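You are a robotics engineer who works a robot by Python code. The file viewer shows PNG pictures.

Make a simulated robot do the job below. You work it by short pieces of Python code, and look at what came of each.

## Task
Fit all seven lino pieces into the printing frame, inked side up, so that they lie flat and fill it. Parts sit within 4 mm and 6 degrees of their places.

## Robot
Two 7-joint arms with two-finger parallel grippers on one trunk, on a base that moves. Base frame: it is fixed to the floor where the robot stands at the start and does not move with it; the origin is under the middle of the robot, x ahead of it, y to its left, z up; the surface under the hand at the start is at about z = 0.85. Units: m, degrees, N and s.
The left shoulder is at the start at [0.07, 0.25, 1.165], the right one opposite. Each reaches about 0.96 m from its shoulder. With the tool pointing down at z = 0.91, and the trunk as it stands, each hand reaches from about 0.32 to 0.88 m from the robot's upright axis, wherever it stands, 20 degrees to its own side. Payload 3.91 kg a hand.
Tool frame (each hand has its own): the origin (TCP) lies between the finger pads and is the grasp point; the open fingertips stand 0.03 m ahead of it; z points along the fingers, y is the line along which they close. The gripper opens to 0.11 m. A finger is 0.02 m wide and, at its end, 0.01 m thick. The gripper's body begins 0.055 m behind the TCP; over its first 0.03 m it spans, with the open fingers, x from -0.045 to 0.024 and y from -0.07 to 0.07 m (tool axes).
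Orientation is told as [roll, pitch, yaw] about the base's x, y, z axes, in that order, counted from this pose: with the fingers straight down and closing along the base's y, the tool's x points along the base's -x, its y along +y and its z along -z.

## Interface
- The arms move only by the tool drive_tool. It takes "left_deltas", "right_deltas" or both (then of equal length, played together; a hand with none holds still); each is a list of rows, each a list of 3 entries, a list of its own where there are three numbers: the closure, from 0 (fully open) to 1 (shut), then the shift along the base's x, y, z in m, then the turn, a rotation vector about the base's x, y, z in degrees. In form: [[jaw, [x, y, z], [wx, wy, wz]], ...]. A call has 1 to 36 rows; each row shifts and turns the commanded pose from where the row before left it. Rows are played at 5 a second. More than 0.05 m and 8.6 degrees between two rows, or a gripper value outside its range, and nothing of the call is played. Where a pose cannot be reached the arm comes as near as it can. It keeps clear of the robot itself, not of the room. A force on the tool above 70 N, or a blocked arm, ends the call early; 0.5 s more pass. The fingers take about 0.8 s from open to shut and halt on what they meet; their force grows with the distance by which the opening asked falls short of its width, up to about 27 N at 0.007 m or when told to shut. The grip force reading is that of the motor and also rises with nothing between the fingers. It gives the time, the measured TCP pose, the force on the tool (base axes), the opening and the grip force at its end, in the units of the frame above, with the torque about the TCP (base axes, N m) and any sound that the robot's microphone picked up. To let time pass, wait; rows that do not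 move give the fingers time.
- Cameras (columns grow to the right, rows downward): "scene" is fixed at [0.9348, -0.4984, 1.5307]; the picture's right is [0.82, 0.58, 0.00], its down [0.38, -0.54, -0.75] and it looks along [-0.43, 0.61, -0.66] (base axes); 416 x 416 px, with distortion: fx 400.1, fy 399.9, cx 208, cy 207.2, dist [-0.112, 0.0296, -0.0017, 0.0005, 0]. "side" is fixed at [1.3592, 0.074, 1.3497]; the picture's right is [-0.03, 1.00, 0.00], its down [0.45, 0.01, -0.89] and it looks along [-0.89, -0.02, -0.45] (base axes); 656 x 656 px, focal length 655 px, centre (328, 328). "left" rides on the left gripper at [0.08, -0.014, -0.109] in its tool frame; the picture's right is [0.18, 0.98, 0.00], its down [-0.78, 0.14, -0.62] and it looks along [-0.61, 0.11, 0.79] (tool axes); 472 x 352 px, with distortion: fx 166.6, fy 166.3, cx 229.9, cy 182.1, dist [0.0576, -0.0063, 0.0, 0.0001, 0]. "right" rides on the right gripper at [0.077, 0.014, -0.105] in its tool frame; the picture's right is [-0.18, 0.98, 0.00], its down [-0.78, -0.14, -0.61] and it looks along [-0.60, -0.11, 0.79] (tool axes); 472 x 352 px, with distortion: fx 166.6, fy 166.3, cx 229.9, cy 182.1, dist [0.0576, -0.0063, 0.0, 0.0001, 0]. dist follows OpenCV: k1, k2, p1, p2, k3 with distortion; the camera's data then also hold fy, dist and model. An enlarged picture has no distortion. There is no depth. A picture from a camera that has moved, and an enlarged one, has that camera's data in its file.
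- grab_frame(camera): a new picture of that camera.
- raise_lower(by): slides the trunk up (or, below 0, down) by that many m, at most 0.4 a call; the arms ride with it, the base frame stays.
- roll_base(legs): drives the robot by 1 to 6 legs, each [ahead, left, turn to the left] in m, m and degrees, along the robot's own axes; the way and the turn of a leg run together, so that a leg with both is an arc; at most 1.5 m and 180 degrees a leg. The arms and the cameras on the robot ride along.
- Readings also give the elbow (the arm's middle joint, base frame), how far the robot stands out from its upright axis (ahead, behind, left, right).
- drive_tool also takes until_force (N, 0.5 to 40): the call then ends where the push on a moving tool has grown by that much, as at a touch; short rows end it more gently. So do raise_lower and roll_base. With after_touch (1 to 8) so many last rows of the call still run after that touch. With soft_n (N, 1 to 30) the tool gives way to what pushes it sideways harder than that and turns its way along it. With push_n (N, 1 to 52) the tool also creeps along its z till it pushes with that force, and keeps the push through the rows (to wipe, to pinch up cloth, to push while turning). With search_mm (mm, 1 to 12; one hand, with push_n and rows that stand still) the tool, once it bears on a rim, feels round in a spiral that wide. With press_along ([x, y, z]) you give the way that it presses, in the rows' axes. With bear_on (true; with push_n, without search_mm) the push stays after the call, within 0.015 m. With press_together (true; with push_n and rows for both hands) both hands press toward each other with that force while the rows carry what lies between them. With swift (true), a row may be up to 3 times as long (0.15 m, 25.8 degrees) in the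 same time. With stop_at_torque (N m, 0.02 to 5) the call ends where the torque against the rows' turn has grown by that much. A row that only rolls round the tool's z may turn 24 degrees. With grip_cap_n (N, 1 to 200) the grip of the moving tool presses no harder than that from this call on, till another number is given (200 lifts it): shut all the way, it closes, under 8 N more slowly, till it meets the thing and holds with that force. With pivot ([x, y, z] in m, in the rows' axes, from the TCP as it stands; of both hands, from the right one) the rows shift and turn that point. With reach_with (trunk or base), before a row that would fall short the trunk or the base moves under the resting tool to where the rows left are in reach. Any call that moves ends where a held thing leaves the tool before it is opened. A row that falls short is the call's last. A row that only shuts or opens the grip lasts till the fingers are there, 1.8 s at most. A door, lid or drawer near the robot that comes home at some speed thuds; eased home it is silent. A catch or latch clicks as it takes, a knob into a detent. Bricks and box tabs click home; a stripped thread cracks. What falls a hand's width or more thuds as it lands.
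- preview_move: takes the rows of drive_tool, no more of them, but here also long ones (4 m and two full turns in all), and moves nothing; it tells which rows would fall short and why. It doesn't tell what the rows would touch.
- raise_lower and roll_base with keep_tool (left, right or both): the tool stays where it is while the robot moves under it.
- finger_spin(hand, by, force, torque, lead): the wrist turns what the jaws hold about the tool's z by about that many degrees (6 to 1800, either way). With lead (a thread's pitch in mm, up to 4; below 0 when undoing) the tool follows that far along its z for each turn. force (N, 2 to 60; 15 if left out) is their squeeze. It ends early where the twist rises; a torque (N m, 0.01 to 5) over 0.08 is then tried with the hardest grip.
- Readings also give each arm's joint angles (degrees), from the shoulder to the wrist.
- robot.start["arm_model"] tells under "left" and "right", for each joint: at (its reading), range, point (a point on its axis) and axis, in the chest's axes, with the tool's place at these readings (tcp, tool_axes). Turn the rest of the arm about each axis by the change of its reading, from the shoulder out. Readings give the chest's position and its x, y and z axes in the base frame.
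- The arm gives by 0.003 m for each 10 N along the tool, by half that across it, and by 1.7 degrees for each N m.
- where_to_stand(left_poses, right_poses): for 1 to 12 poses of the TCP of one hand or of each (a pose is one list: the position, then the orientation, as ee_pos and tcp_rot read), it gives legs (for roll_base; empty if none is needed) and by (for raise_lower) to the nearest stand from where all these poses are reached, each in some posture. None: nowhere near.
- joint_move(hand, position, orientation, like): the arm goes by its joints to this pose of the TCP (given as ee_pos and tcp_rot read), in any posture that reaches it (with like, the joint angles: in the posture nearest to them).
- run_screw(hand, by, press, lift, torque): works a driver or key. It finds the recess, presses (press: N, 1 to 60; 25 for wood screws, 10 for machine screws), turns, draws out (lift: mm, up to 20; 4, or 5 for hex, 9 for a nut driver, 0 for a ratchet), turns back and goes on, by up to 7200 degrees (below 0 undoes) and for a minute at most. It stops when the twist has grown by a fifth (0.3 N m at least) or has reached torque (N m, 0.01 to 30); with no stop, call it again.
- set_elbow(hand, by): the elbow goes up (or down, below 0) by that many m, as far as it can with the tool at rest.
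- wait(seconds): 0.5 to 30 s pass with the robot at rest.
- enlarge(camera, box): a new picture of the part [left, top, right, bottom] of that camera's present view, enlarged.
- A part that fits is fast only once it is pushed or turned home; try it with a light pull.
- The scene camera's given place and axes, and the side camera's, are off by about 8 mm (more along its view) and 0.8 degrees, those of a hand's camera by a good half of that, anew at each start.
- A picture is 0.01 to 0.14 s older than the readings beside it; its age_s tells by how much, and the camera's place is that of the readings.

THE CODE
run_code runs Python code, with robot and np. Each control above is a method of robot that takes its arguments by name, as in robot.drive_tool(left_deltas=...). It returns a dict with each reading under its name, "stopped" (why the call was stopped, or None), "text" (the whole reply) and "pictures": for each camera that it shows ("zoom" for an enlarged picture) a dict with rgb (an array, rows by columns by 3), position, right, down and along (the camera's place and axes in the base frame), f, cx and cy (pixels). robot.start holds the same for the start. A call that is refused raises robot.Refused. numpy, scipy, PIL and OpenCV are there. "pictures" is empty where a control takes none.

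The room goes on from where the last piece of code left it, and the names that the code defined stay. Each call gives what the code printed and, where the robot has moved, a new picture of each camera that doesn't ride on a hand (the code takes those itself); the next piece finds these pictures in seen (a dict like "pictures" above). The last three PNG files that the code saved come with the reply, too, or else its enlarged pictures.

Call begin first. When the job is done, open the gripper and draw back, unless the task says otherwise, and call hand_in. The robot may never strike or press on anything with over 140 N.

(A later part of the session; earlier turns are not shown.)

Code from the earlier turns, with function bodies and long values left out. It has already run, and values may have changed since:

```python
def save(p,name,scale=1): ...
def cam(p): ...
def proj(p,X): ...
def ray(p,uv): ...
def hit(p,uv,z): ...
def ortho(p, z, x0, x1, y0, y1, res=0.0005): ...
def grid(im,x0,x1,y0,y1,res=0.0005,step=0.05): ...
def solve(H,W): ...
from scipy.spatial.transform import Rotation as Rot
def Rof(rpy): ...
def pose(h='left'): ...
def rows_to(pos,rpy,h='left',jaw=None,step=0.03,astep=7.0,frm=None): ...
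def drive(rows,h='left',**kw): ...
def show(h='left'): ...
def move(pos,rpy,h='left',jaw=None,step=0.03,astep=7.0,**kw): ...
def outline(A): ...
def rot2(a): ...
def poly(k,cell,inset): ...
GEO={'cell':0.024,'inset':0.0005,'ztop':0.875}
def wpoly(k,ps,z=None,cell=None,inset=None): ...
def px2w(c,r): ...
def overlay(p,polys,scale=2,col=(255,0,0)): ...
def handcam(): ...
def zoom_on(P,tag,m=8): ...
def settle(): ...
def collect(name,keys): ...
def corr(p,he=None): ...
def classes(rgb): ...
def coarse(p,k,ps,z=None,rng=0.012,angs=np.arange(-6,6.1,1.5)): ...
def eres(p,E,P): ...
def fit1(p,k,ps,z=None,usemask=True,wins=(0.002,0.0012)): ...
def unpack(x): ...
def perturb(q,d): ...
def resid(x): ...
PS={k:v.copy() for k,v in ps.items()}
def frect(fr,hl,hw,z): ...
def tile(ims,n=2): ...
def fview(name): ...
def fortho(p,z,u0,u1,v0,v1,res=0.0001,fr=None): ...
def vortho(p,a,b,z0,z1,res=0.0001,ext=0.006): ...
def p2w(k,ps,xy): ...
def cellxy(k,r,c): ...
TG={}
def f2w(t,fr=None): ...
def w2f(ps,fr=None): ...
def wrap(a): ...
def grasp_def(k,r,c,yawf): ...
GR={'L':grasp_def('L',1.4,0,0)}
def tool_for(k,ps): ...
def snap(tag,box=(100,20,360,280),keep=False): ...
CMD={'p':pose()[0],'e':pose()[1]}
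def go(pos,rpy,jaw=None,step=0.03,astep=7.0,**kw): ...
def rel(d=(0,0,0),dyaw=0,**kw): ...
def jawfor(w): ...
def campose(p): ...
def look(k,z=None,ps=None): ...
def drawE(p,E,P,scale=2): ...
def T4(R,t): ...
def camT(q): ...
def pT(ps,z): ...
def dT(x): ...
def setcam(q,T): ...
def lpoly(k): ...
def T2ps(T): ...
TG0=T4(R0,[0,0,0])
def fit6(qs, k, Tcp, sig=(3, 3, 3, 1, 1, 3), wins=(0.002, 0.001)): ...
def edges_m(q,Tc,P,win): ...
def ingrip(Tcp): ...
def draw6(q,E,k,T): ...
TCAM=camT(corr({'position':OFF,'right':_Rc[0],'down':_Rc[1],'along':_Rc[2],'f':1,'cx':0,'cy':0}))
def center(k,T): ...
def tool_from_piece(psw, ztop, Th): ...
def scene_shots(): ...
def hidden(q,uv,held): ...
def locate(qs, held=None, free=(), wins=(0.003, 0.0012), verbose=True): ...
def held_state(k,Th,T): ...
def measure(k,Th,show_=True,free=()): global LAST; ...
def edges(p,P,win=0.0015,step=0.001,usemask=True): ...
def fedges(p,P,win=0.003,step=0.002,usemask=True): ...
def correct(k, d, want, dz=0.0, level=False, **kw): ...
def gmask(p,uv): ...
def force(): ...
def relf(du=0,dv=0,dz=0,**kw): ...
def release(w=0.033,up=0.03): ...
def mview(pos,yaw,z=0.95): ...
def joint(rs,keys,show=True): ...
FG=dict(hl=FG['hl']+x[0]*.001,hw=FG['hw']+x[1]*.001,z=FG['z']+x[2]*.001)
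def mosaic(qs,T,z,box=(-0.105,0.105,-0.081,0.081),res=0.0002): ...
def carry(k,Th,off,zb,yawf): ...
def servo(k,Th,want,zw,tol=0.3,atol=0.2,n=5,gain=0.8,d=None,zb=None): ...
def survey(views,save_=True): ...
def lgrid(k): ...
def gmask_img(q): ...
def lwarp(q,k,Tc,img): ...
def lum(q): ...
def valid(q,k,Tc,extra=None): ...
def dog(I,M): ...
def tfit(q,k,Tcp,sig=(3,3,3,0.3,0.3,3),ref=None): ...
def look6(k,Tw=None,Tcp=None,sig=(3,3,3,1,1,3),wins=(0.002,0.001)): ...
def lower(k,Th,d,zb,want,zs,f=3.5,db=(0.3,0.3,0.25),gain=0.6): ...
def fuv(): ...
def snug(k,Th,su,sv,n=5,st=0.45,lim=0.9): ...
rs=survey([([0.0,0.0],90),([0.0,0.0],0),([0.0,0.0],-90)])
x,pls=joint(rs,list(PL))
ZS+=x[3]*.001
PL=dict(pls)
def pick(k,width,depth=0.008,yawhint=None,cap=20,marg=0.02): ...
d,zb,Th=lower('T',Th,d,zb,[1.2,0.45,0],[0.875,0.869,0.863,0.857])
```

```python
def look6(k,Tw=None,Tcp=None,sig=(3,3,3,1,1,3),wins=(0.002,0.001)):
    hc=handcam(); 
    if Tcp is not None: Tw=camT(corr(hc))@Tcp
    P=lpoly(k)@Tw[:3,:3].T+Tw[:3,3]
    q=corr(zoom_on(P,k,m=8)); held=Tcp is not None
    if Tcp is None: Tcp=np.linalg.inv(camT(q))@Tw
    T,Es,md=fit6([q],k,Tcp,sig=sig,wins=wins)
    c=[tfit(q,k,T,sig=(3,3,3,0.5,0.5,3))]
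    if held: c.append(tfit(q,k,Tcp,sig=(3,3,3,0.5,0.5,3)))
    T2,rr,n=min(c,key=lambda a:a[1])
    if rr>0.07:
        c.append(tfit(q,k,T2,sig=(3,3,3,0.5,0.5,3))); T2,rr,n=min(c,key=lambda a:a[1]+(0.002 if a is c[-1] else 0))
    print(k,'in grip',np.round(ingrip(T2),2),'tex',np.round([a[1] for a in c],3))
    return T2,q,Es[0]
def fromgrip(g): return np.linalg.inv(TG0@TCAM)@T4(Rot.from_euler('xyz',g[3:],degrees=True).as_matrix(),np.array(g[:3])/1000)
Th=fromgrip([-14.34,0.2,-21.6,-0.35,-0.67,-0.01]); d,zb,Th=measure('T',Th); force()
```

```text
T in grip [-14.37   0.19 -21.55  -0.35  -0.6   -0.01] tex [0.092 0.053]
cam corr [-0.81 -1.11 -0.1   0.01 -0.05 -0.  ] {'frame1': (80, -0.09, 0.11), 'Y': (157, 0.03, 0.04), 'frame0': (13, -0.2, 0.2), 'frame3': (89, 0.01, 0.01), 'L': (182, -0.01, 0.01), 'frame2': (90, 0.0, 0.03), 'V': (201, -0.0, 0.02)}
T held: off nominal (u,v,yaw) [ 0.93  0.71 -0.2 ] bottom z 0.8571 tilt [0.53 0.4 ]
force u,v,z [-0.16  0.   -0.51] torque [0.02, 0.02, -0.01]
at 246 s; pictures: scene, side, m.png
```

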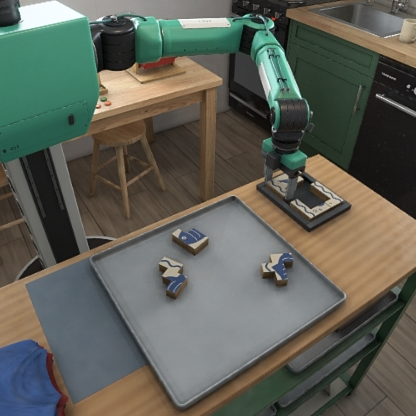

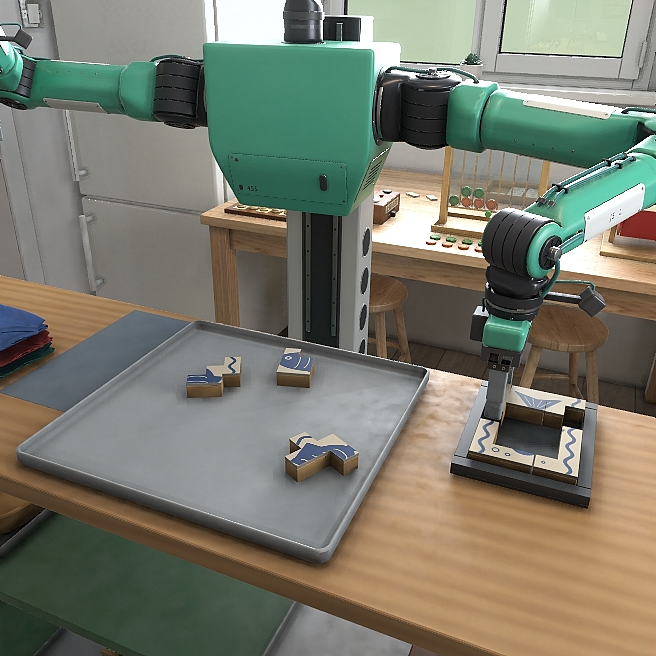

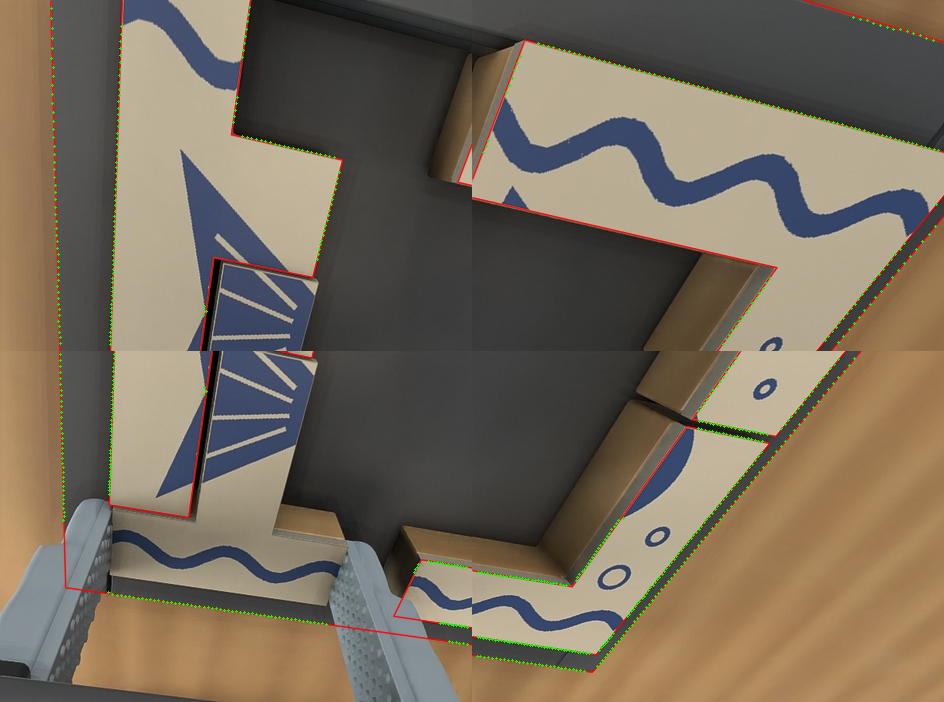

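```python
relf(du=-0.7,dv=-0.6); settle(); d,zb,Th=snug('T',Th,-1,-1,st=0.35)
relf(du=0.1,dv=0.1,dz=-(zb-0.8561)*1000); d,zb,Th=measure('T',Th); force()
```

```text
force u,v,z [ 1.02  0.46 -0.4 ] torque [-0.01, -0.01, 0.05]
force u,v,z [ 1.23  0.2  -0.26] torque [-0.02, -0.07, 0.05]
force u,v,z [-0.12  1.63 -0.04] torque [0.05, 0.02, 0.07]
force u,v,z [-0.61  1.82 -0.33] torque [0.11, 0.0, 0.04]
force u,v,z [ 0.71  1.63 -0.41] torque [0.07, -0.01, 0.1]
T in grip [-14.37   0.2  -21.54  -0.34  -0.59   0.  ] tex [0.087 0.053]
cam corr [-0.89 -1.77 -1.18  0.03 -0.04  0.08] {'frame1': (77, -0.1, 0.11), 'Y': (154, 0.03, 0.05), 'frame0': (9, -0.19, 0.19), 'frame3': (87, 0.01, 0.02), 'L': (180, -0.01, 0.02), 'frame2': (90, 0.0, 0.03), 'V': (204, -0.0, 0.03)}
T held: off nominal (u,v,yaw) [-0.33 -0.71 -0.09] bottom z 0.8571 tilt [0.47 0.32]
force u,v,z [ 0.73  1.18 -0.28] torque [0.03, -0.11, 0.09]
T in grip [-14.39   0.19 -21.49  -0.32  -0.53   0.01] tex [0.087 0.053]
cam corr [-2.18  0.4  -0.35  0.08 -0.05  0.13] {'frame1': (77, -0.11, 0.11), 'Y': (150, 0.05, 0.05), 'frame0': (7, -0.19, 0.19), 'frame3': (86, 0.01, 0.02), 'L': (181, -0.01, 0.03), 'frame2': (90, 0.0, 0.03), 'V': (206, -0.01, 0.02)}
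T held: off nominal (u,v,yaw) [-0.38 -0.68 -0.07] bottom z 0.8564 tilt [0.39 0.27]
force u,v,z [1.62 1.11 0.28] torque [0.03, -0.07, 0.03]
at 254 s; pictures: scene, side, m.png
```

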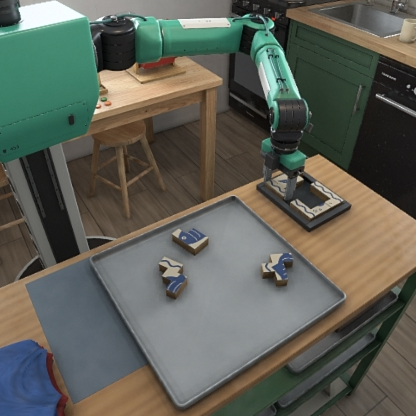

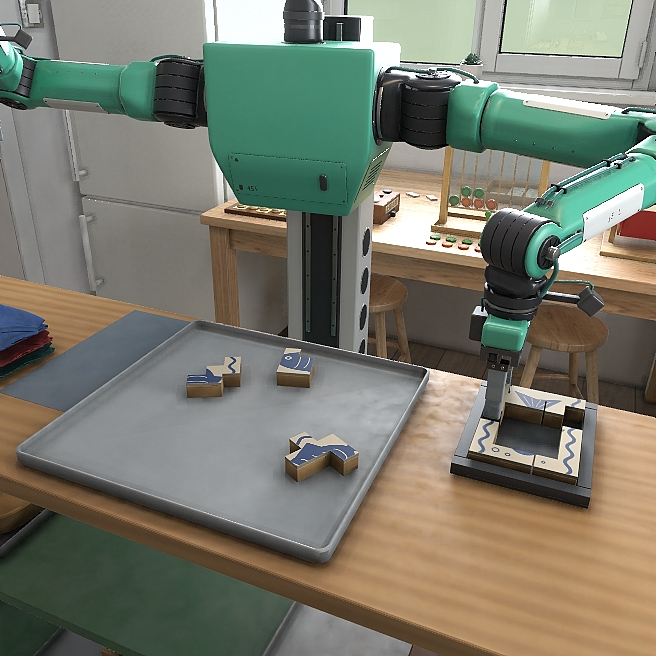

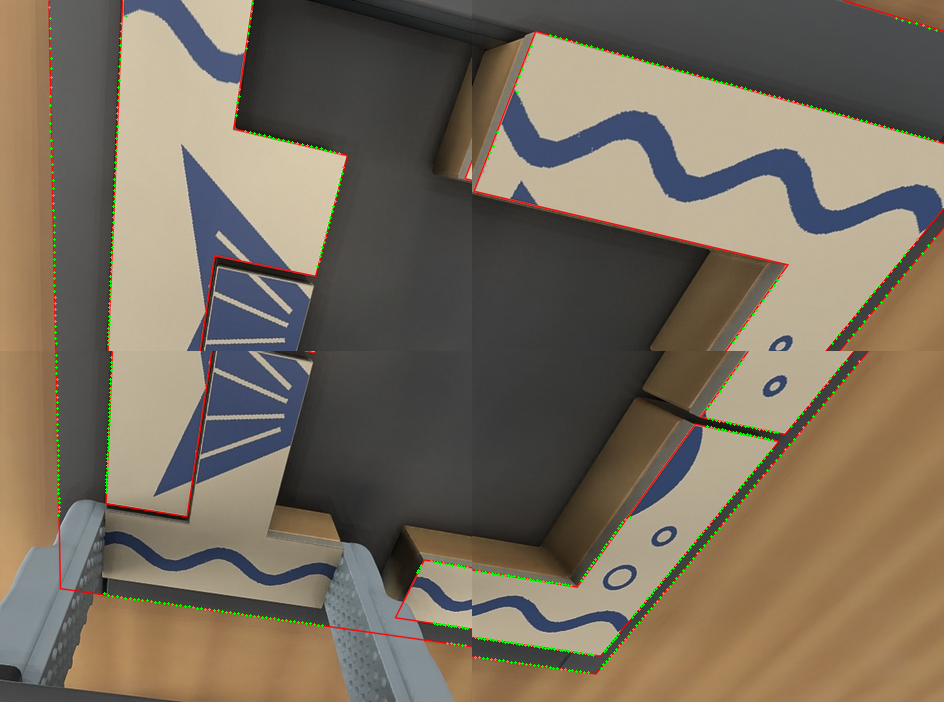

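```python
release(w=0.080); PL['T']=TG['T']+np.array([-0.45,-0.5,0])*[.001,.001,1]
rs=survey([([0.0,0.0],-90),([0.0,0.0],0)])
GR['W']=grasp_def('W',4,0.5,0)
Th=pick('W',0.0473,depth=0.008,yawhint=7)
carry('W',Th,[0,0.45,0],0.886,0)
d,zb,Th=servo('W',Th,[0,0.45,0],0.881,tol=0.3,atol=0.27,gain=0.65,n=6)
```

```text
cam corr [-0.08 -0.84 -1.32  0.06 -0.11  0.02] {'frame1': (71, -0.01, 0.03), 'Y': (116, -0.01, 0.02), 'frame3': (61, -0.02, 0.03), 'L': (143, 0.02, 0.03), 'frame2': (127, 0.0, 0.04), 'V': (188, 0.03, 0.04), 'T': (112, 0.02, 0.03)}
{'L': array([0.29, 0.44, 0.08]), 'V': array([ 0.13, -0.37, -0.09]), 'Y': array([-0.63,  0.48,  0.06]), 'T': array([-0.62, -0.46,  0.07])}
cam corr [ 1.16 -0.86 -0.49  0.11  0.06 -0.02] {'frame1': (117, 0.03, 0.03), 'frame2': (94, -0.02, 0.04), 'Y': (133, -0.01, 0.03), 'T': (99, 0.0, 0.02), 'frame0': (131, -0.04, 0.07), 'frame3': (138, 0.02, 0.04), 'L': (268, 0.01, 0.03), 'V': (184, 0.01, 0.04)}
{'L': array([0.4 , 0.47, 0.06]), 'V': array([ 0.29, -0.29, -0.08]), 'Y': array([-0.45,  0.57,  0.04]), 'T': array([-0.42, -0.47,  0.13])}
PL {'L': array([0.34, 0.45, 0.07]), 'V': array([ 0.21, -0.33, -0.08]), 'Y': array([-0.54,  0.53,  0.05]), 'T': array([-0.52, -0.47,  0.1 ])}
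look W [ 0.574  -0.0998  6.9588] d [ 0.3108 -0.4047  0.0646] 112 0.079 0.62
W in grip [  6.28  -7.71 -39.7   -0.07   0.04  -0.09] tex [0.049]
centre by [ 1.5099 -0.3031] -0.08977282630155514
W in grip [  6.64  -8.05 -21.02  -0.06   0.12  -0.06] tex [0.054]
centre by [ 1.9042 -0.6026] -0.05839821730842232
W in grip [  5.91  -7.45 -21.72  -0.06   0.08  -0.06] tex [0.053]
t 274.8 pos [0.5681, -0.0927, 0.9007] rot [0.3, 0.0, 7.0] F [0.6, 0.4, 1.9] T [0.07, 0.01, -0.02] w 0.047 g 16.4 q [81.3, 27.7, -90.8, 98.3, 81.5, -86.4, 94.8]
W in grip [  6.23  -7.02 -22.16  -0.38  -0.03  -0.08] tex [0.098 0.098 0.098]
t 277.4 pos [0.5697, -0.0918, 0.9494] rot [0.1, 0.0, 7.0] F [0.1, 0.5, -0.6] T [0.02, 0.01, 0.0] w 0.047 g 16.0 q [84.9, 28.2, -88.6, 99.5, 85.3, -89.8, 95.0]
W in grip [  6.26  -7.02 -22.19  -0.48  -0.05  -0.1 ] tex [0.108 0.109 0.11 ]
W in grip [  6.25  -7.03 -22.12  -0.45   0.06  -0.07] tex [0.068 0.071]
cam corr [-0.44 -0.02 -1.53  0.11 -0.12  0.11] {'frame2': (120, 0.01, 0.02), 'Y': (157, -0.13, 0.16), 'T': (181, 0.01, 0.04), 'frame0': (88, -0.01, 0.03), 'L': (105, 0.1, 0.1), 'V': (106, 0.03, 0.06)}
W held: off nominal (u,v,yaw) [-5.28  1.9   0.39] bottom z 0.8858 tilt [0.18 0.36]
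force u,v,z [-0.08  0.   -0.67] torque [-0.03, -0.01, 0.03]
W in grip [  6.25  -7.03 -22.13  -0.41   0.02  -0.08] tex [0.07  0.072]
cam corr [ 0.61  0.11  0.34  0.21 -0.1   0.04] {'frame2': (119, -0.01, 0.03), 'Y': (68, -0.02, 0.04), 'T': (177, 0.01, 0.02), 'frame0': (82, -0.01, 0.02), 'L': (103, 0.05, 0.05), 'V': (101, 0.01, 0.05)}
W held: off nominal (u,v,yaw) [-0.14 -0.1  -0.12] bottom z 0.8821 tilt [0.28 0.3 ]
force u,v,z [ 0.09 -0.12 -0.48] torque [-0.02, -0.01, 0.0]
W in grip [  6.27  -7.03 -22.16  -0.43  -0.    -0.09] tex [0.073 0.077 0.077]
cam corr [ 0.12  0.16  0.54  0.09 -0.17 -0.01] {'frame2': (119, -0.02, 0.03), 'Y': (72, -0.02, 0.04), 'T': (166, 0.02, 0.02), 'frame0': (84, -0.02, 0.02), 'L': (103, 0.06, 0.06), 'V': (104, 0.01, 0.04)}
W held: off nominal (u,v,yaw) [ 0.02  0.68 -0.13] bottom z 0.8820 tilt [0.25 0.34]
force u,v,z [ 0.1   0.05 -0.19] torque [0.0, 0.01, 0.02]
W in grip [  6.27  -7.03 -22.16  -0.41  -0.01  -0.09] tex [0.079 0.073 0.073]
cam corr [ 0.64 -1.03 -0.24  0.07 -0.27 -0.03] {'frame2': (118, -0.0, 0.02), 'Y': (92, -0.05, 0.05), 'T': (124, 0.01, 0.02), 'frame0': (81, 0.01, 0.02), 'L': (97, 0.09, 0.09), 'V': (99, 0.06, 0.08)}
W held: off nominal (u,v,yaw) [-0.71  0.58 -0.13] bottom z 0.8809 tilt [0.19 0.29]
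force u,v,z [ 0.22 -0.05 -0.08] torque [-0.02, 0.01, 0.0]
W in grip [  6.25  -7.03 -22.14  -0.43   0.02  -0.08] tex [0.067 0.069]
cam corr [ 0.65 -0.16 -0.79  0.06 -0.2   0.  ] {'frame2': (119, -0.01, 0.03), 'Y': (68, -0.01, 0.03), 'T': (179, 0.01, 0.02), 'frame0': (81, -0.01, 0.02), 'L': (98, 0.05, 0.05), 'V': (103, 0.01, 0.04)}
W held: off nominal (u,v,yaw) [-0.07  0.02  0.38] bottom z 0.8808 tilt [0.34 0.34]
force u,v,z [ 0.29  0.23 -0.74] torque [-0.01, -0.01, 0.05]
W in grip [  6.26  -7.03 -22.17  -0.38  -0.03  -0.09] tex [0.067 0.067]
cam corr [-0.05 -0.02 -0.17  0.15 -0.14  0.04] {'frame2': (119, -0.01, 0.03), 'Y': (67, -0.02, 0.04), 'T': (167, 0.01, 0.02), 'frame0': (84, -0.02, 0.02), 'L': (100, 0.06, 0.06), 'V': (108, 0.01, 0.05)}
W held: off nominal (u,v,yaw) [0.09 0.76 0.36] bottom z 0.8806 tilt [0.3  0.29]
force u,v,z [ 0.02 -0.2  -0.27] torque [-0.01, -0.01, 0.0]
W in grip [  6.26  -7.03 -22.15  -0.41   0.01  -0.08] tex [0.07  0.072 0.072]
cam corr [-0.2   0.35 -0.43  0.18 -0.07  0.04] {'frame2': (119, -0.01, 0.03), 'Y': (69, -0.02, 0.04), 'T': (167, 0.01, 0.02), 'frame0': (81, -0.02, 0.02), 'L': (100, 0.06, 0.06), 'V': (102, 0.01, 0.05)}
W held: off nominal (u,v,yaw) [ 0.37  0.05 -0.13] bottom z 0.8806 tilt [0.41 0.32]
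force u,v,z [ 0.12 -0.08 -0.41] torque [-0.01, -0.01, 0.02]
at 290 s; pictures: scene, side, s.png, a.png, m.png
```

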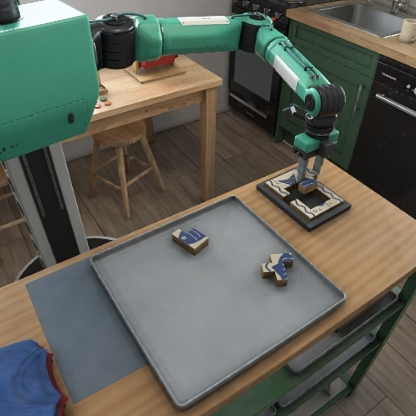

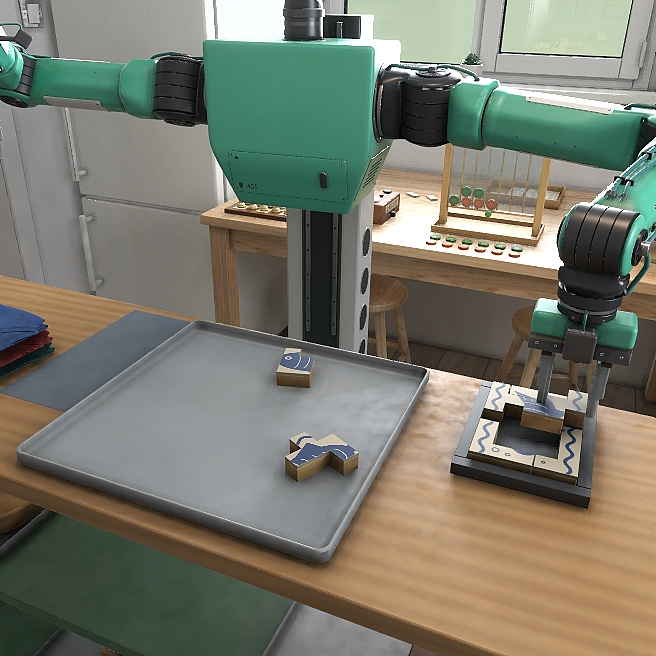

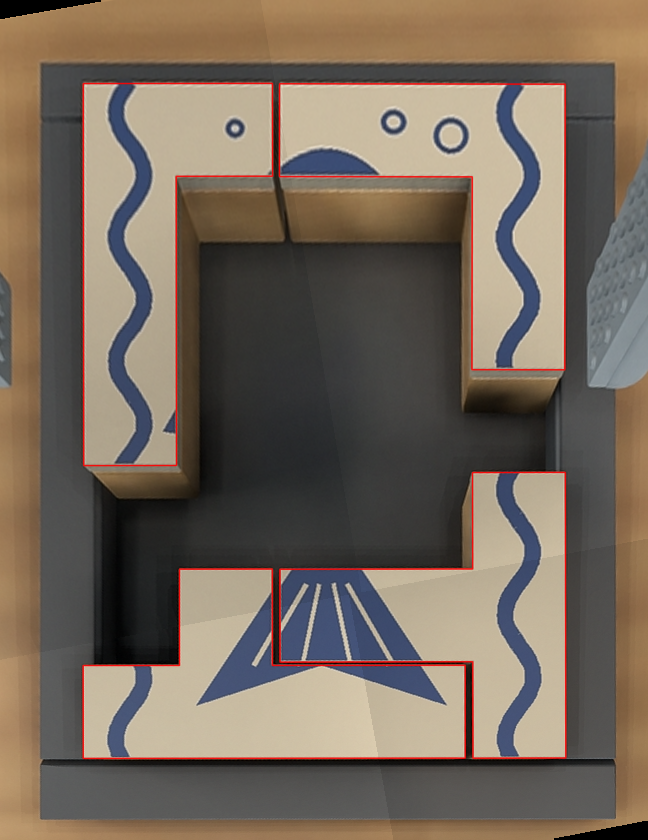

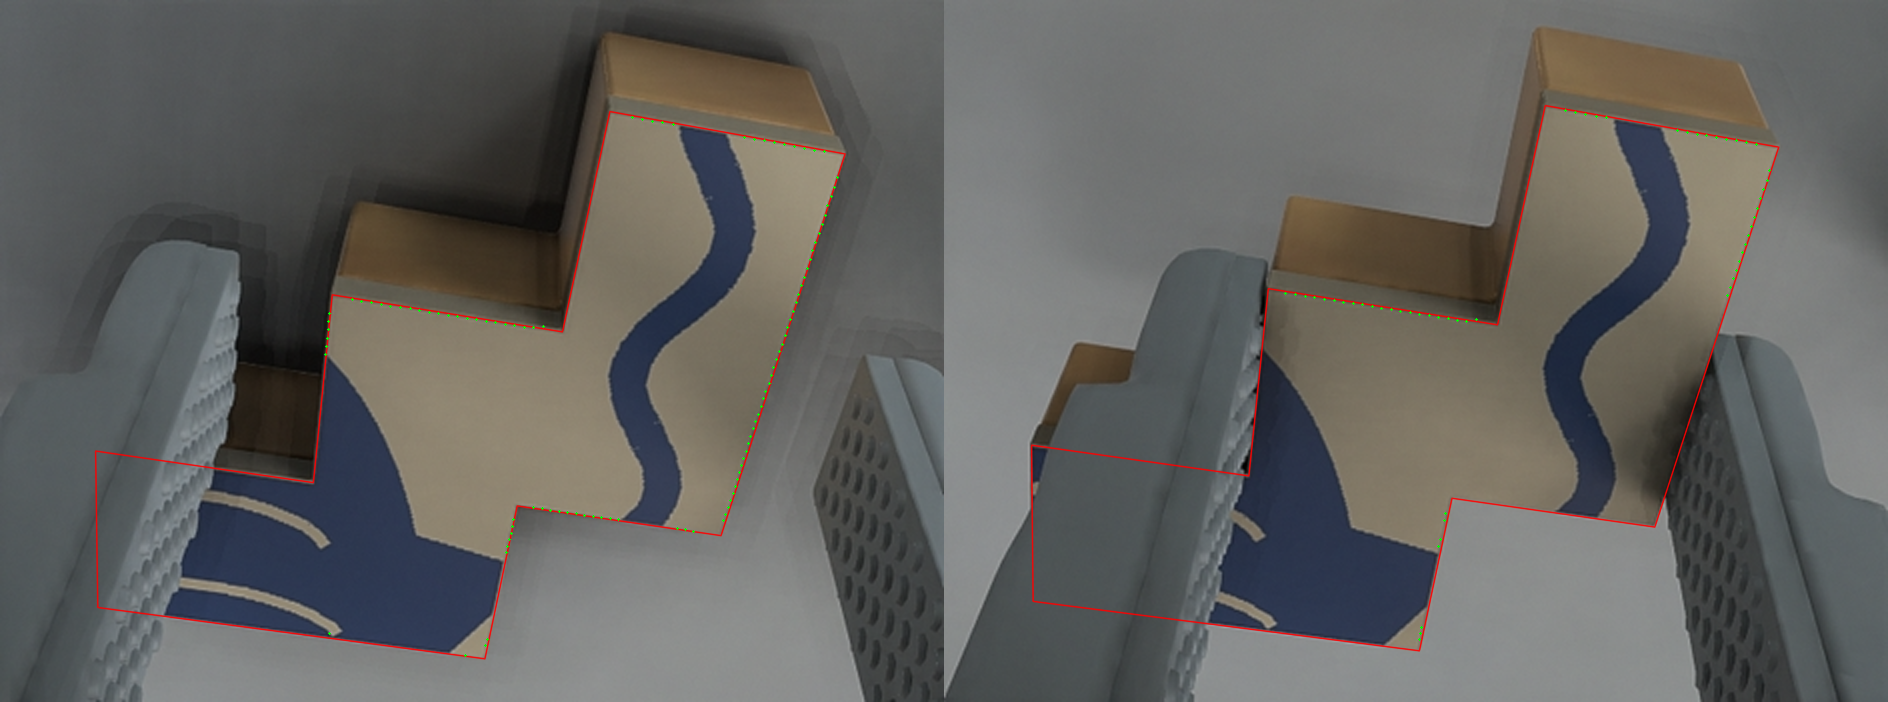

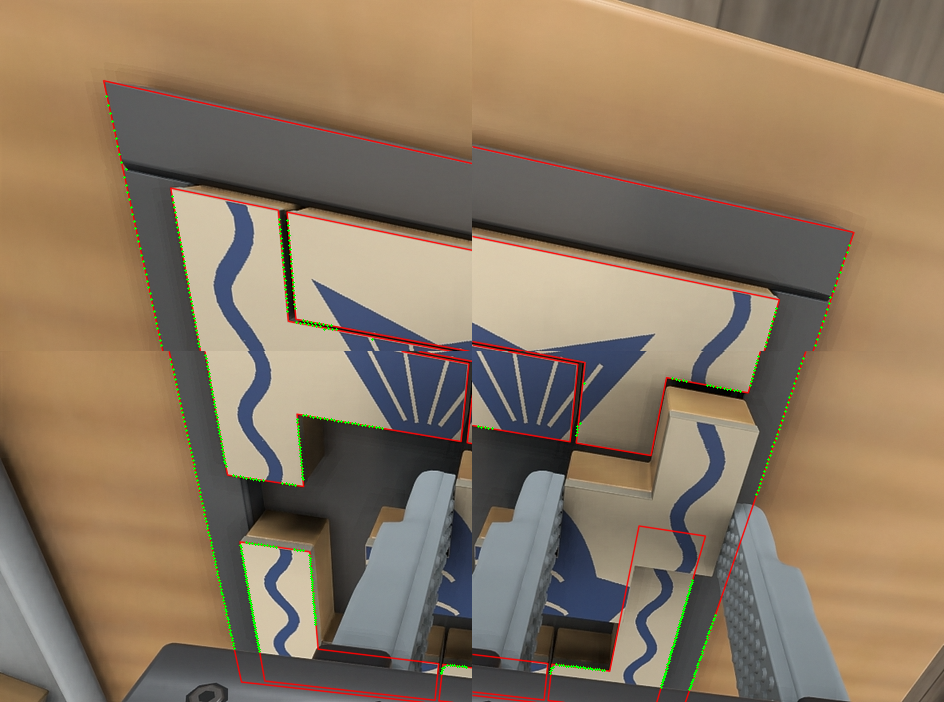

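```python
d,zb,Th=lower('W',Th,d,zb,[0.1,0.5,0],[0.876,0.871],f=3,db=(0.45,0.3,0.4),gain=0.45)
```

```text
W in grip [  6.26  -7.03 -22.15  -0.41   0.01  -0.08] tex [0.073 0.073 0.073]
cam corr [ 0.2  -0.29  0.69  0.12 -0.08  0.02] {'frame2': (115, -0.01, 0.03), 'Y': (68, -0.02, 0.05), 'T': (179, 0.0, 0.02), 'frame0': (75, -0.01, 0.03), 'V': (96, 0.01, 0.03), 'L': (58, 0.05, 0.05)}
W held: off nominal (u,v,yaw) [ 0.86  0.04 -0.14] bottom z 0.8761 tilt [0.42 0.36]
force u,v,z [ 0.03  0.33 -0.25] torque [0.0, 0.0, 0.02]
W in grip [  6.31  -7.02 -22.25  -0.29  -0.19  -0.12] tex [0.073 0.075 0.075]
cam corr [ 0.39 -0.56 -0.54 -0.05 -0.12  0.02] {'frame2': (112, 0.02, 0.03), 'Y': (142, -0.12, 0.13), 'T': (175, 0.0, 0.07), 'frame0': (71, -0.0, 0.02), 'V': (90, 0.02, 0.03), 'L': (57, 0.09, 0.09)}
W held: off nominal (u,v,yaw) [ 0.63  0.11 -0.18] bottom z 0.8719 tilt [0.23 0.3 ]
force u,v,z [ 0.03  0.06 -0.36] torque [0.0, -0.01, 0.01]
at 294 s; pictures: scene, side, m.png
```

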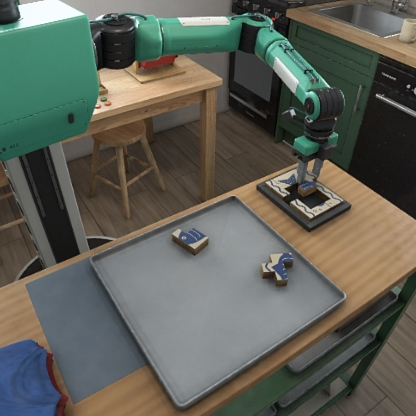

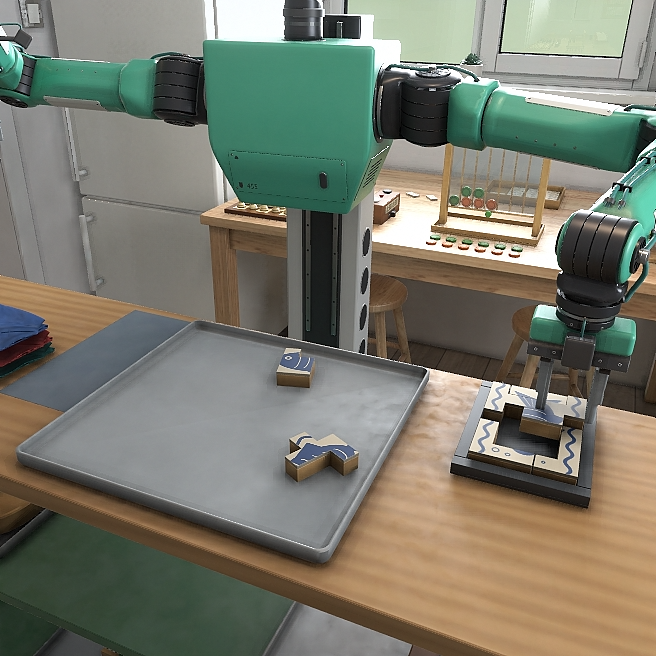

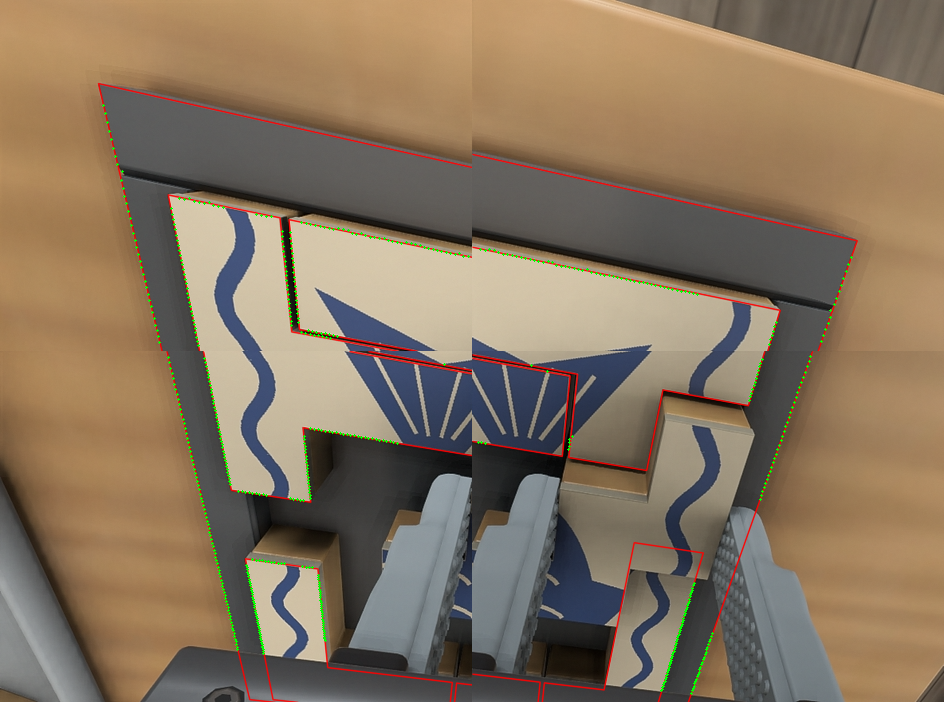

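```python
d,zb,Th=lower('W',Th,d,zb,[0.4,0.2,0],[0.865,0.860,0.857],f=3,db=(0.45,0.3,0.4),gain=0.45)
```

```text
W in grip [  6.27  -7.03 -22.17  -0.41  -0.02  -0.09] tex [0.074 0.077 0.076]
cam corr [ 0.58  0.06 -1.08 -0.05 -0.04 -0.01] {'frame2': (106, 0.02, 0.03), 'Y': (139, -0.06, 0.06), 'T': (178, -0.0, 0.07), 'frame0': (64, 0.01, 0.01), 'V': (80, 0.02, 0.03), 'L': (52, 0.11, 0.11)}
W held: off nominal (u,v,yaw) [-0.06  0.14 -0.12] bottom z 0.8645 tilt [0.37 0.4 ]
force u,v,z [ 0.03  0.1  -0.51] torque [0.0, 0.05, 0.0]
W in grip [  6.25  -7.03 -22.15  -0.37  -0.02  -0.08] tex [0.072 0.073 0.073]
cam corr [ 0.71 -1.23 -0.97  0.01 -0.01 -0.02] {'frame2': (102, 0.01, 0.03), 'Y': (107, -0.01, 0.08), 'T': (126, 0.0, 0.03), 'frame0': (61, 0.0, 0.02), 'V': (61, 0.0, 0.03), 'L': (51, 0.05, 0.06)}
W held: off nominal (u,v,yaw) [ 0.22 -0.05 -0.14] bottom z 0.8600 tilt [0.41 0.36]
force u,v,z [-0.25  0.05 -0.68] torque [0.01, 0.0, -0.02]
W in grip [  6.27  -7.03 -22.17  -0.41  -0.01  -0.09] tex [0.071 0.071 0.071]
cam corr [-0.6  -1.44 -0.28 -0.07 -0.09  0.02] {'frame2': (100, 0.03, 0.04), 'Y': (146, -0.08, 0.14), 'T': (179, -0.01, 0.09), 'frame0': (59, 0.01, 0.02), 'V': (67, 0.02, 0.03), 'L': (50, 0.11, 0.11)}
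W held: off nominal (u,v,yaw) [-0.11  0.33 -0.12] bottom z 0.8567 tilt [0.37 0.42]
force u,v,z [ 0.15 -0.35 -0.47] torque [-0.01, 0.0, 0.0]
at 299 s; pictures: scene, side, m.png
```

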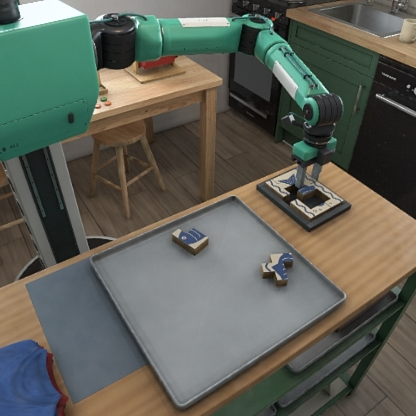

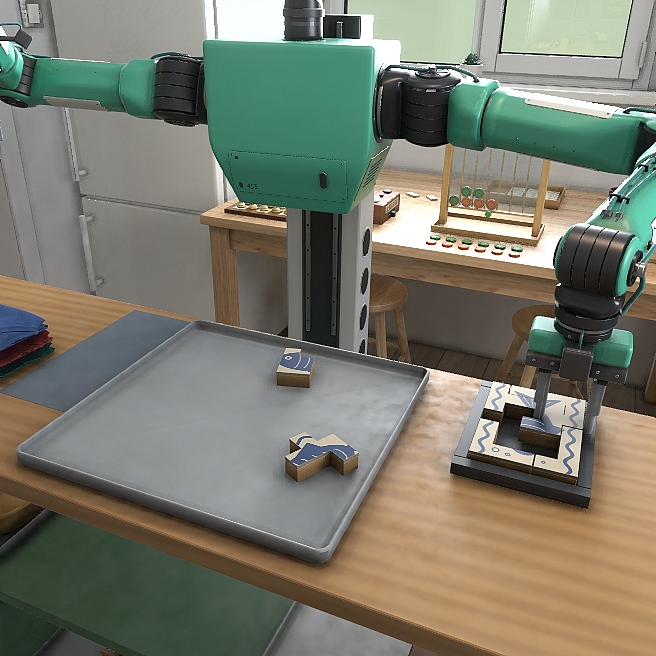

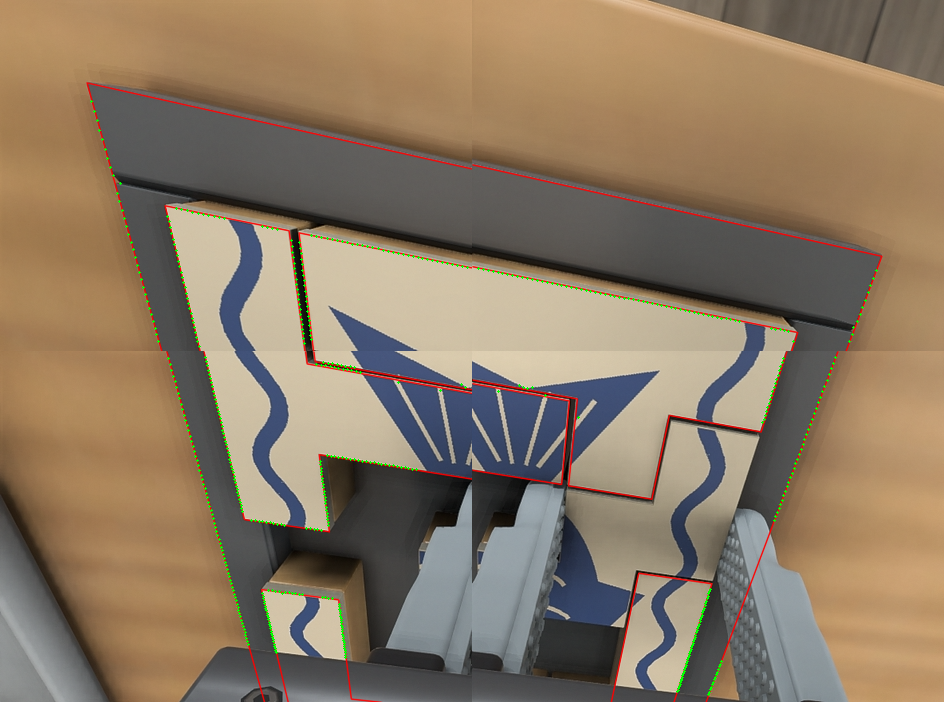

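```python
relf(du=0.1,dv=0.25,dz=-0.6); d,zb,Th=measure('W',Th); force()
release(w=0.055); PL['W']=TG['W']+d*[.001,.001,1]
rs=survey([([0.0,0.0],0),([0.0,-0.01],-90)])
GR['F']=grasp_def('F',3,3,-90)
Th=pick('F',0.0714,depth=0.0065,yawhint=-138)
carry('F',Th,[-0.2,0.4,0],0.886,-90)
d,zb,Th=servo('F',Th,[-0.2,0.4,0],0.881,tol=0.4,atol=0.3,gain=0.6,n=6)
```

```text
W in grip [  6.26  -7.04 -22.15  -0.41   0.    -0.08] tex [0.077 0.077 0.078]
cam corr [-0.6  -1.46 -0.27 -0.09 -0.08  0.01] {'frame2': (102, 0.04, 0.04), 'Y': (147, -0.09, 0.13), 'T': (179, -0.01, 0.1), 'frame0': (59, 0.01, 0.02), 'V': (67, 0.01, 0.04), 'L': (51, 0.11, 0.11)}
W held: off nominal (u,v,yaw) [ 0.02  0.76 -0.06] bottom z 0.8567 tilt [0.39 0.48]
force u,v,z [-0.31 -0.6  -0.12] torque [-0.02, 0.01, 0.02]
cam corr [ 1.75  0.09 -1.4   0.09  0.04  0.03] {'frame1': (118, 0.02, 0.03), 'frame2': (98, -0.02, 0.03), 'Y': (133, -0.0, 0.02), 'T': (99, 0.0, 0.02), 'frame0': (133, -0.04, 0.07), 'W': (138, 0.03, 0.03), 'frame3': (139, 0.02, 0.04), 'L': (274, 0.01, 0.02), 'V': (186, 0.01, 0.04)}
{'L': array([0.39, 0.47, 0.05]), 'V': array([ 0.3 , -0.32, -0.08]), 'Y': array([-0.37,  0.3 , -0.11]), 'T': array([-0.38, -0.47,  0.09]), 'W': array([ 0.3,  0.4, -0.1])}
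cam corr [-0.73 -0.36 -0.56  0.19 -0.06  0.01] {'frame0': (132, 0.01, 0.02), 'frame1': (76, -0.02, 0.04), 'Y': (128, -0.0, 0.02), 'W': (84, 0.03, 0.03), 'frame3': (71, -0.02, 0.05), 'L': (138, 0.02, 0.03), 'frame2': (122, 0.0, 0.03), 'V': (194, 0.02, 0.03), 'T': (114, 0.02, 0.03)}
{'L': array([0.3 , 0.39, 0.06]), 'V': array([ 0.14, -0.4 , -0.11]), 'Y': array([-0.57,  0.29, -0.13]), 'T': array([-0.63, -0.48,  0.06]), 'W': array([ 0.16,  0.31, -0.09])}
PL {'L': array([0.34, 0.43, 0.05]), 'V': array([ 0.22, -0.36, -0.09]), 'Y': array([-0.47,  0.3 , -0.12]), 'T': array([-0.51, -0.47,  0.07]), 'W': array([ 0.23,  0.36, -0.09])}
look F [ 0.742   0.05   41.4869] d [ 0.3091 -0.7627  0.0421] 119 0.054 0.84
F in grip [ -0.88  -0.79 -38.75   0.09  -0.04 179.47] tex [0.042]
centre by [ 3.3244 -2.4375] -0.528142520293784
F in grip [  0.52  -3.52 -23.88   0.01  -0.02 179.98] tex [0.053]
centre by [ 0.4582 -1.3281] -0.0231898125111627
F in grip [  0.57  -3.5  -23.93  -0.01  -0.01 179.98] tex [0.053]
t 318.9 pos [0.7454, 0.0455, 0.9021] rot [0.1, 0.0, -138.7] F [0.2, -0.8, 0.2] T [0.01, -0.04, 0.02] w 0.0709 g 16.2 q [81.3, 37.2, -87.7, 76.0, 84.0, -85.3, -83.0]
F in grip [  0.06  -4.74 -23.57  -0.27   0.01 180.  ] tex [0.055 0.055]
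t 321.3 pos [0.7451, 0.0461, 0.9502] rot [0.1, 0.0, -138.7] F [-0.2, -0.1, -0.6] T [-0.01, -0.03, 0.0] w 0.0709 g 16.5 q [84.1, 37.6, -86.1, 77.0, 85.4, -89.1, -82.7]
F in grip [  0.06  -4.75 -23.56  -0.26   0.01 179.99] tex [0.054 0.054]
F in grip [  0.06  -4.75 -23.55  -0.25  -0.   179.98] tex [0.046 0.046]
cam corr [-1.04 -1.23 -0.81  0.03 -0.06 -0.13] {'frame0': (104, -0.01, 0.01), 'frame1': (105, -0.05, 0.05), 'L': (261, 0.09, 0.09), 'Y': (182, 0.02, 0.02), 'T': (71, 0.03, 0.04), 'W': (132, 0.08, 0.08), 'frame3': (99, -0.04, 0.06), 'frame2': (46, 0.03, 0.04), 'V': (118, 0.01, 0.02)}
F held: off nominal (u,v,yaw) [-4.29  0.67  0.16] bottom z 0.8831 tilt [-0.07 -0.35]
force u,v,z [ 0.13 -0.01 -0.16] torque [-0.02, 0.04, 0.0]
F in grip [  0.06  -4.75 -23.55  -0.24  -0.   179.98] tex [0.046 0.046]
cam corr [ 0.09 -0.12  0.2   0.06 -0.05  0.07] {'frame0': (101, -0.0, 0.01), 'frame1': (106, -0.05, 0.05), 'L': (265, 0.09, 0.09), 'Y': (183, 0.02, 0.02), 'T': (78, 0.04, 0.04), 'W': (139, 0.07, 0.07), 'frame3': (99, -0.03, 0.06), 'frame2': (48, 0.04, 0.05), 'V': (115, 0.01, 0.02)}
F held: off nominal (u,v,yaw) [-1.66  0.59  0.16] bottom z 0.8830 tilt [-0.07 -0.36]
force u,v,z [ 0.27  0.27 -0.92] torque [-0.01, 0.0, 0.03]
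F in grip [  0.06  -4.75 -23.55  -0.24  -0.01 179.98] tex [0.045 0.045]
cam corr [ 0.35 -0.69 -0.14  0.09 -0.19  0.01] {'frame0': (100, -0.0, 0.01), 'frame1': (106, -0.04, 0.04), 'L': (263, 0.1, 0.1), 'Y': (182, 0.01, 0.02), 'T': (72, 0.03, 0.05), 'W': (137, 0.08, 0.08), 'frame3': (97, -0.03, 0.06), 'frame2': (50, 0.03, 0.04), 'V': (112, -0.0, 0.02)}
F held: off nominal (u,v,yaw) [-0.67  0.57  0.16] bottom z 0.8819 tilt [-0.07 -0.36]
force u,v,z [ 0.04 -0.05 -0.41] torque [0.01, 0.02, 0.0]
F in grip [  0.06  -4.75 -23.55  -0.25  -0.01 179.98] tex [0.046 0.046]
cam corr [ 0.35 -0.75 -0.2   0.09 -0.17  0.01] {'frame0': (101, -0.01, 0.01), 'frame1': (105, -0.04, 0.04), 'L': (263, 0.09, 0.09), 'Y': (181, 0.01, 0.02), 'T': (72, 0.04, 0.05), 'W': (133, 0.07, 0.07), 'frame3': (97, -0.04, 0.05), 'frame2': (49, 0.03, 0.04), 'V': (112, 0.01, 0.01)}
F held: off nominal (u,v,yaw) [-0.68  0.62  0.17] bottom z 0.8820 tilt [-0.07 -0.35]
force u,v,z [-0.07  0.11 -0.58] torque [0.01, -0.01, 0.01]
F in grip [  0.07  -4.75 -23.56  -0.25   0.   179.98] tex [0.045 0.045]
cam corr [-0.15 -1.46 -0.34  0.1   0.07 -0.05] {'frame0': (101, 0.0, 0.01), 'frame1': (106, -0.04, 0.04), 'L': (262, 0.08, 0.08), 'Y': (182, 0.02, 0.02), 'T': (70, 0.02, 0.04), 'W': (128, 0.09, 0.09), 'frame3': (97, -0.03, 0.05), 'frame2': (49, 0.03, 0.05), 'V': (115, 0.0, 0.02)}
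F held: off nominal (u,v,yaw) [-0.55  1.21  0.16] bottom z 0.8809 tilt [-0.06 -0.37]
force u,v,z [-0.16  0.4  -0.69] torque [-0.02, -0.02, 0.01]
F in grip [  0.07  -4.75 -23.56  -0.25   0.   179.98] tex [0.045 0.045]
cam corr [ 0.2  -0.3   0.02  0.08 -0.    0.04] {'frame0': (100, -0.02, 0.02), 'frame1': (107, -0.04, 0.04), 'L': (267, 0.1, 0.1), 'Y': (184, 0.02, 0.02), 'T': (72, 0.03, 0.04), 'W': (130, 0.08, 0.08), 'frame3': (98, -0.02, 0.04), 'frame2': (48, 0.03, 0.05), 'V': (110, 0.01, 0.01)}
F held: off nominal (u,v,yaw) [ 0.25  0.71 -0.12] bottom z 0.8809 tilt [-0.2  -0.21]
force u,v,z [-0.07 -0.02 -0.31] torque [0.0, -0.01, 0.05]
F in grip [  0.08  -4.74 -23.57  -0.26   0.01 179.99] tex [0.045 0.045]
cam corr [ 0.21 -0.26 -0.05  0.1  -0.02  0.03] {'frame0': (99, 0.0, 0.01), 'frame1': (106, -0.05, 0.05), 'L': (263, 0.09, 0.09), 'Y': (183, 0.02, 0.02), 'T': (71, 0.03, 0.04), 'W': (128, 0.08, 0.08), 'frame3': (99, -0.03, 0.04), 'frame2': (48, 0.03, 0.05), 'V': (112, 0.0, 0.02)}
F held: off nominal (u,v,yaw) [-0.18  0.49 -0.12] bottom z 0.8808 tilt [-0.21 -0.23]
force u,v,z [ 0.01  0.06 -0.7 ] torque [-0.01, 0.04, 0.01]
at 332 s; pictures: scene, side, s.png, a.png, m.png
```

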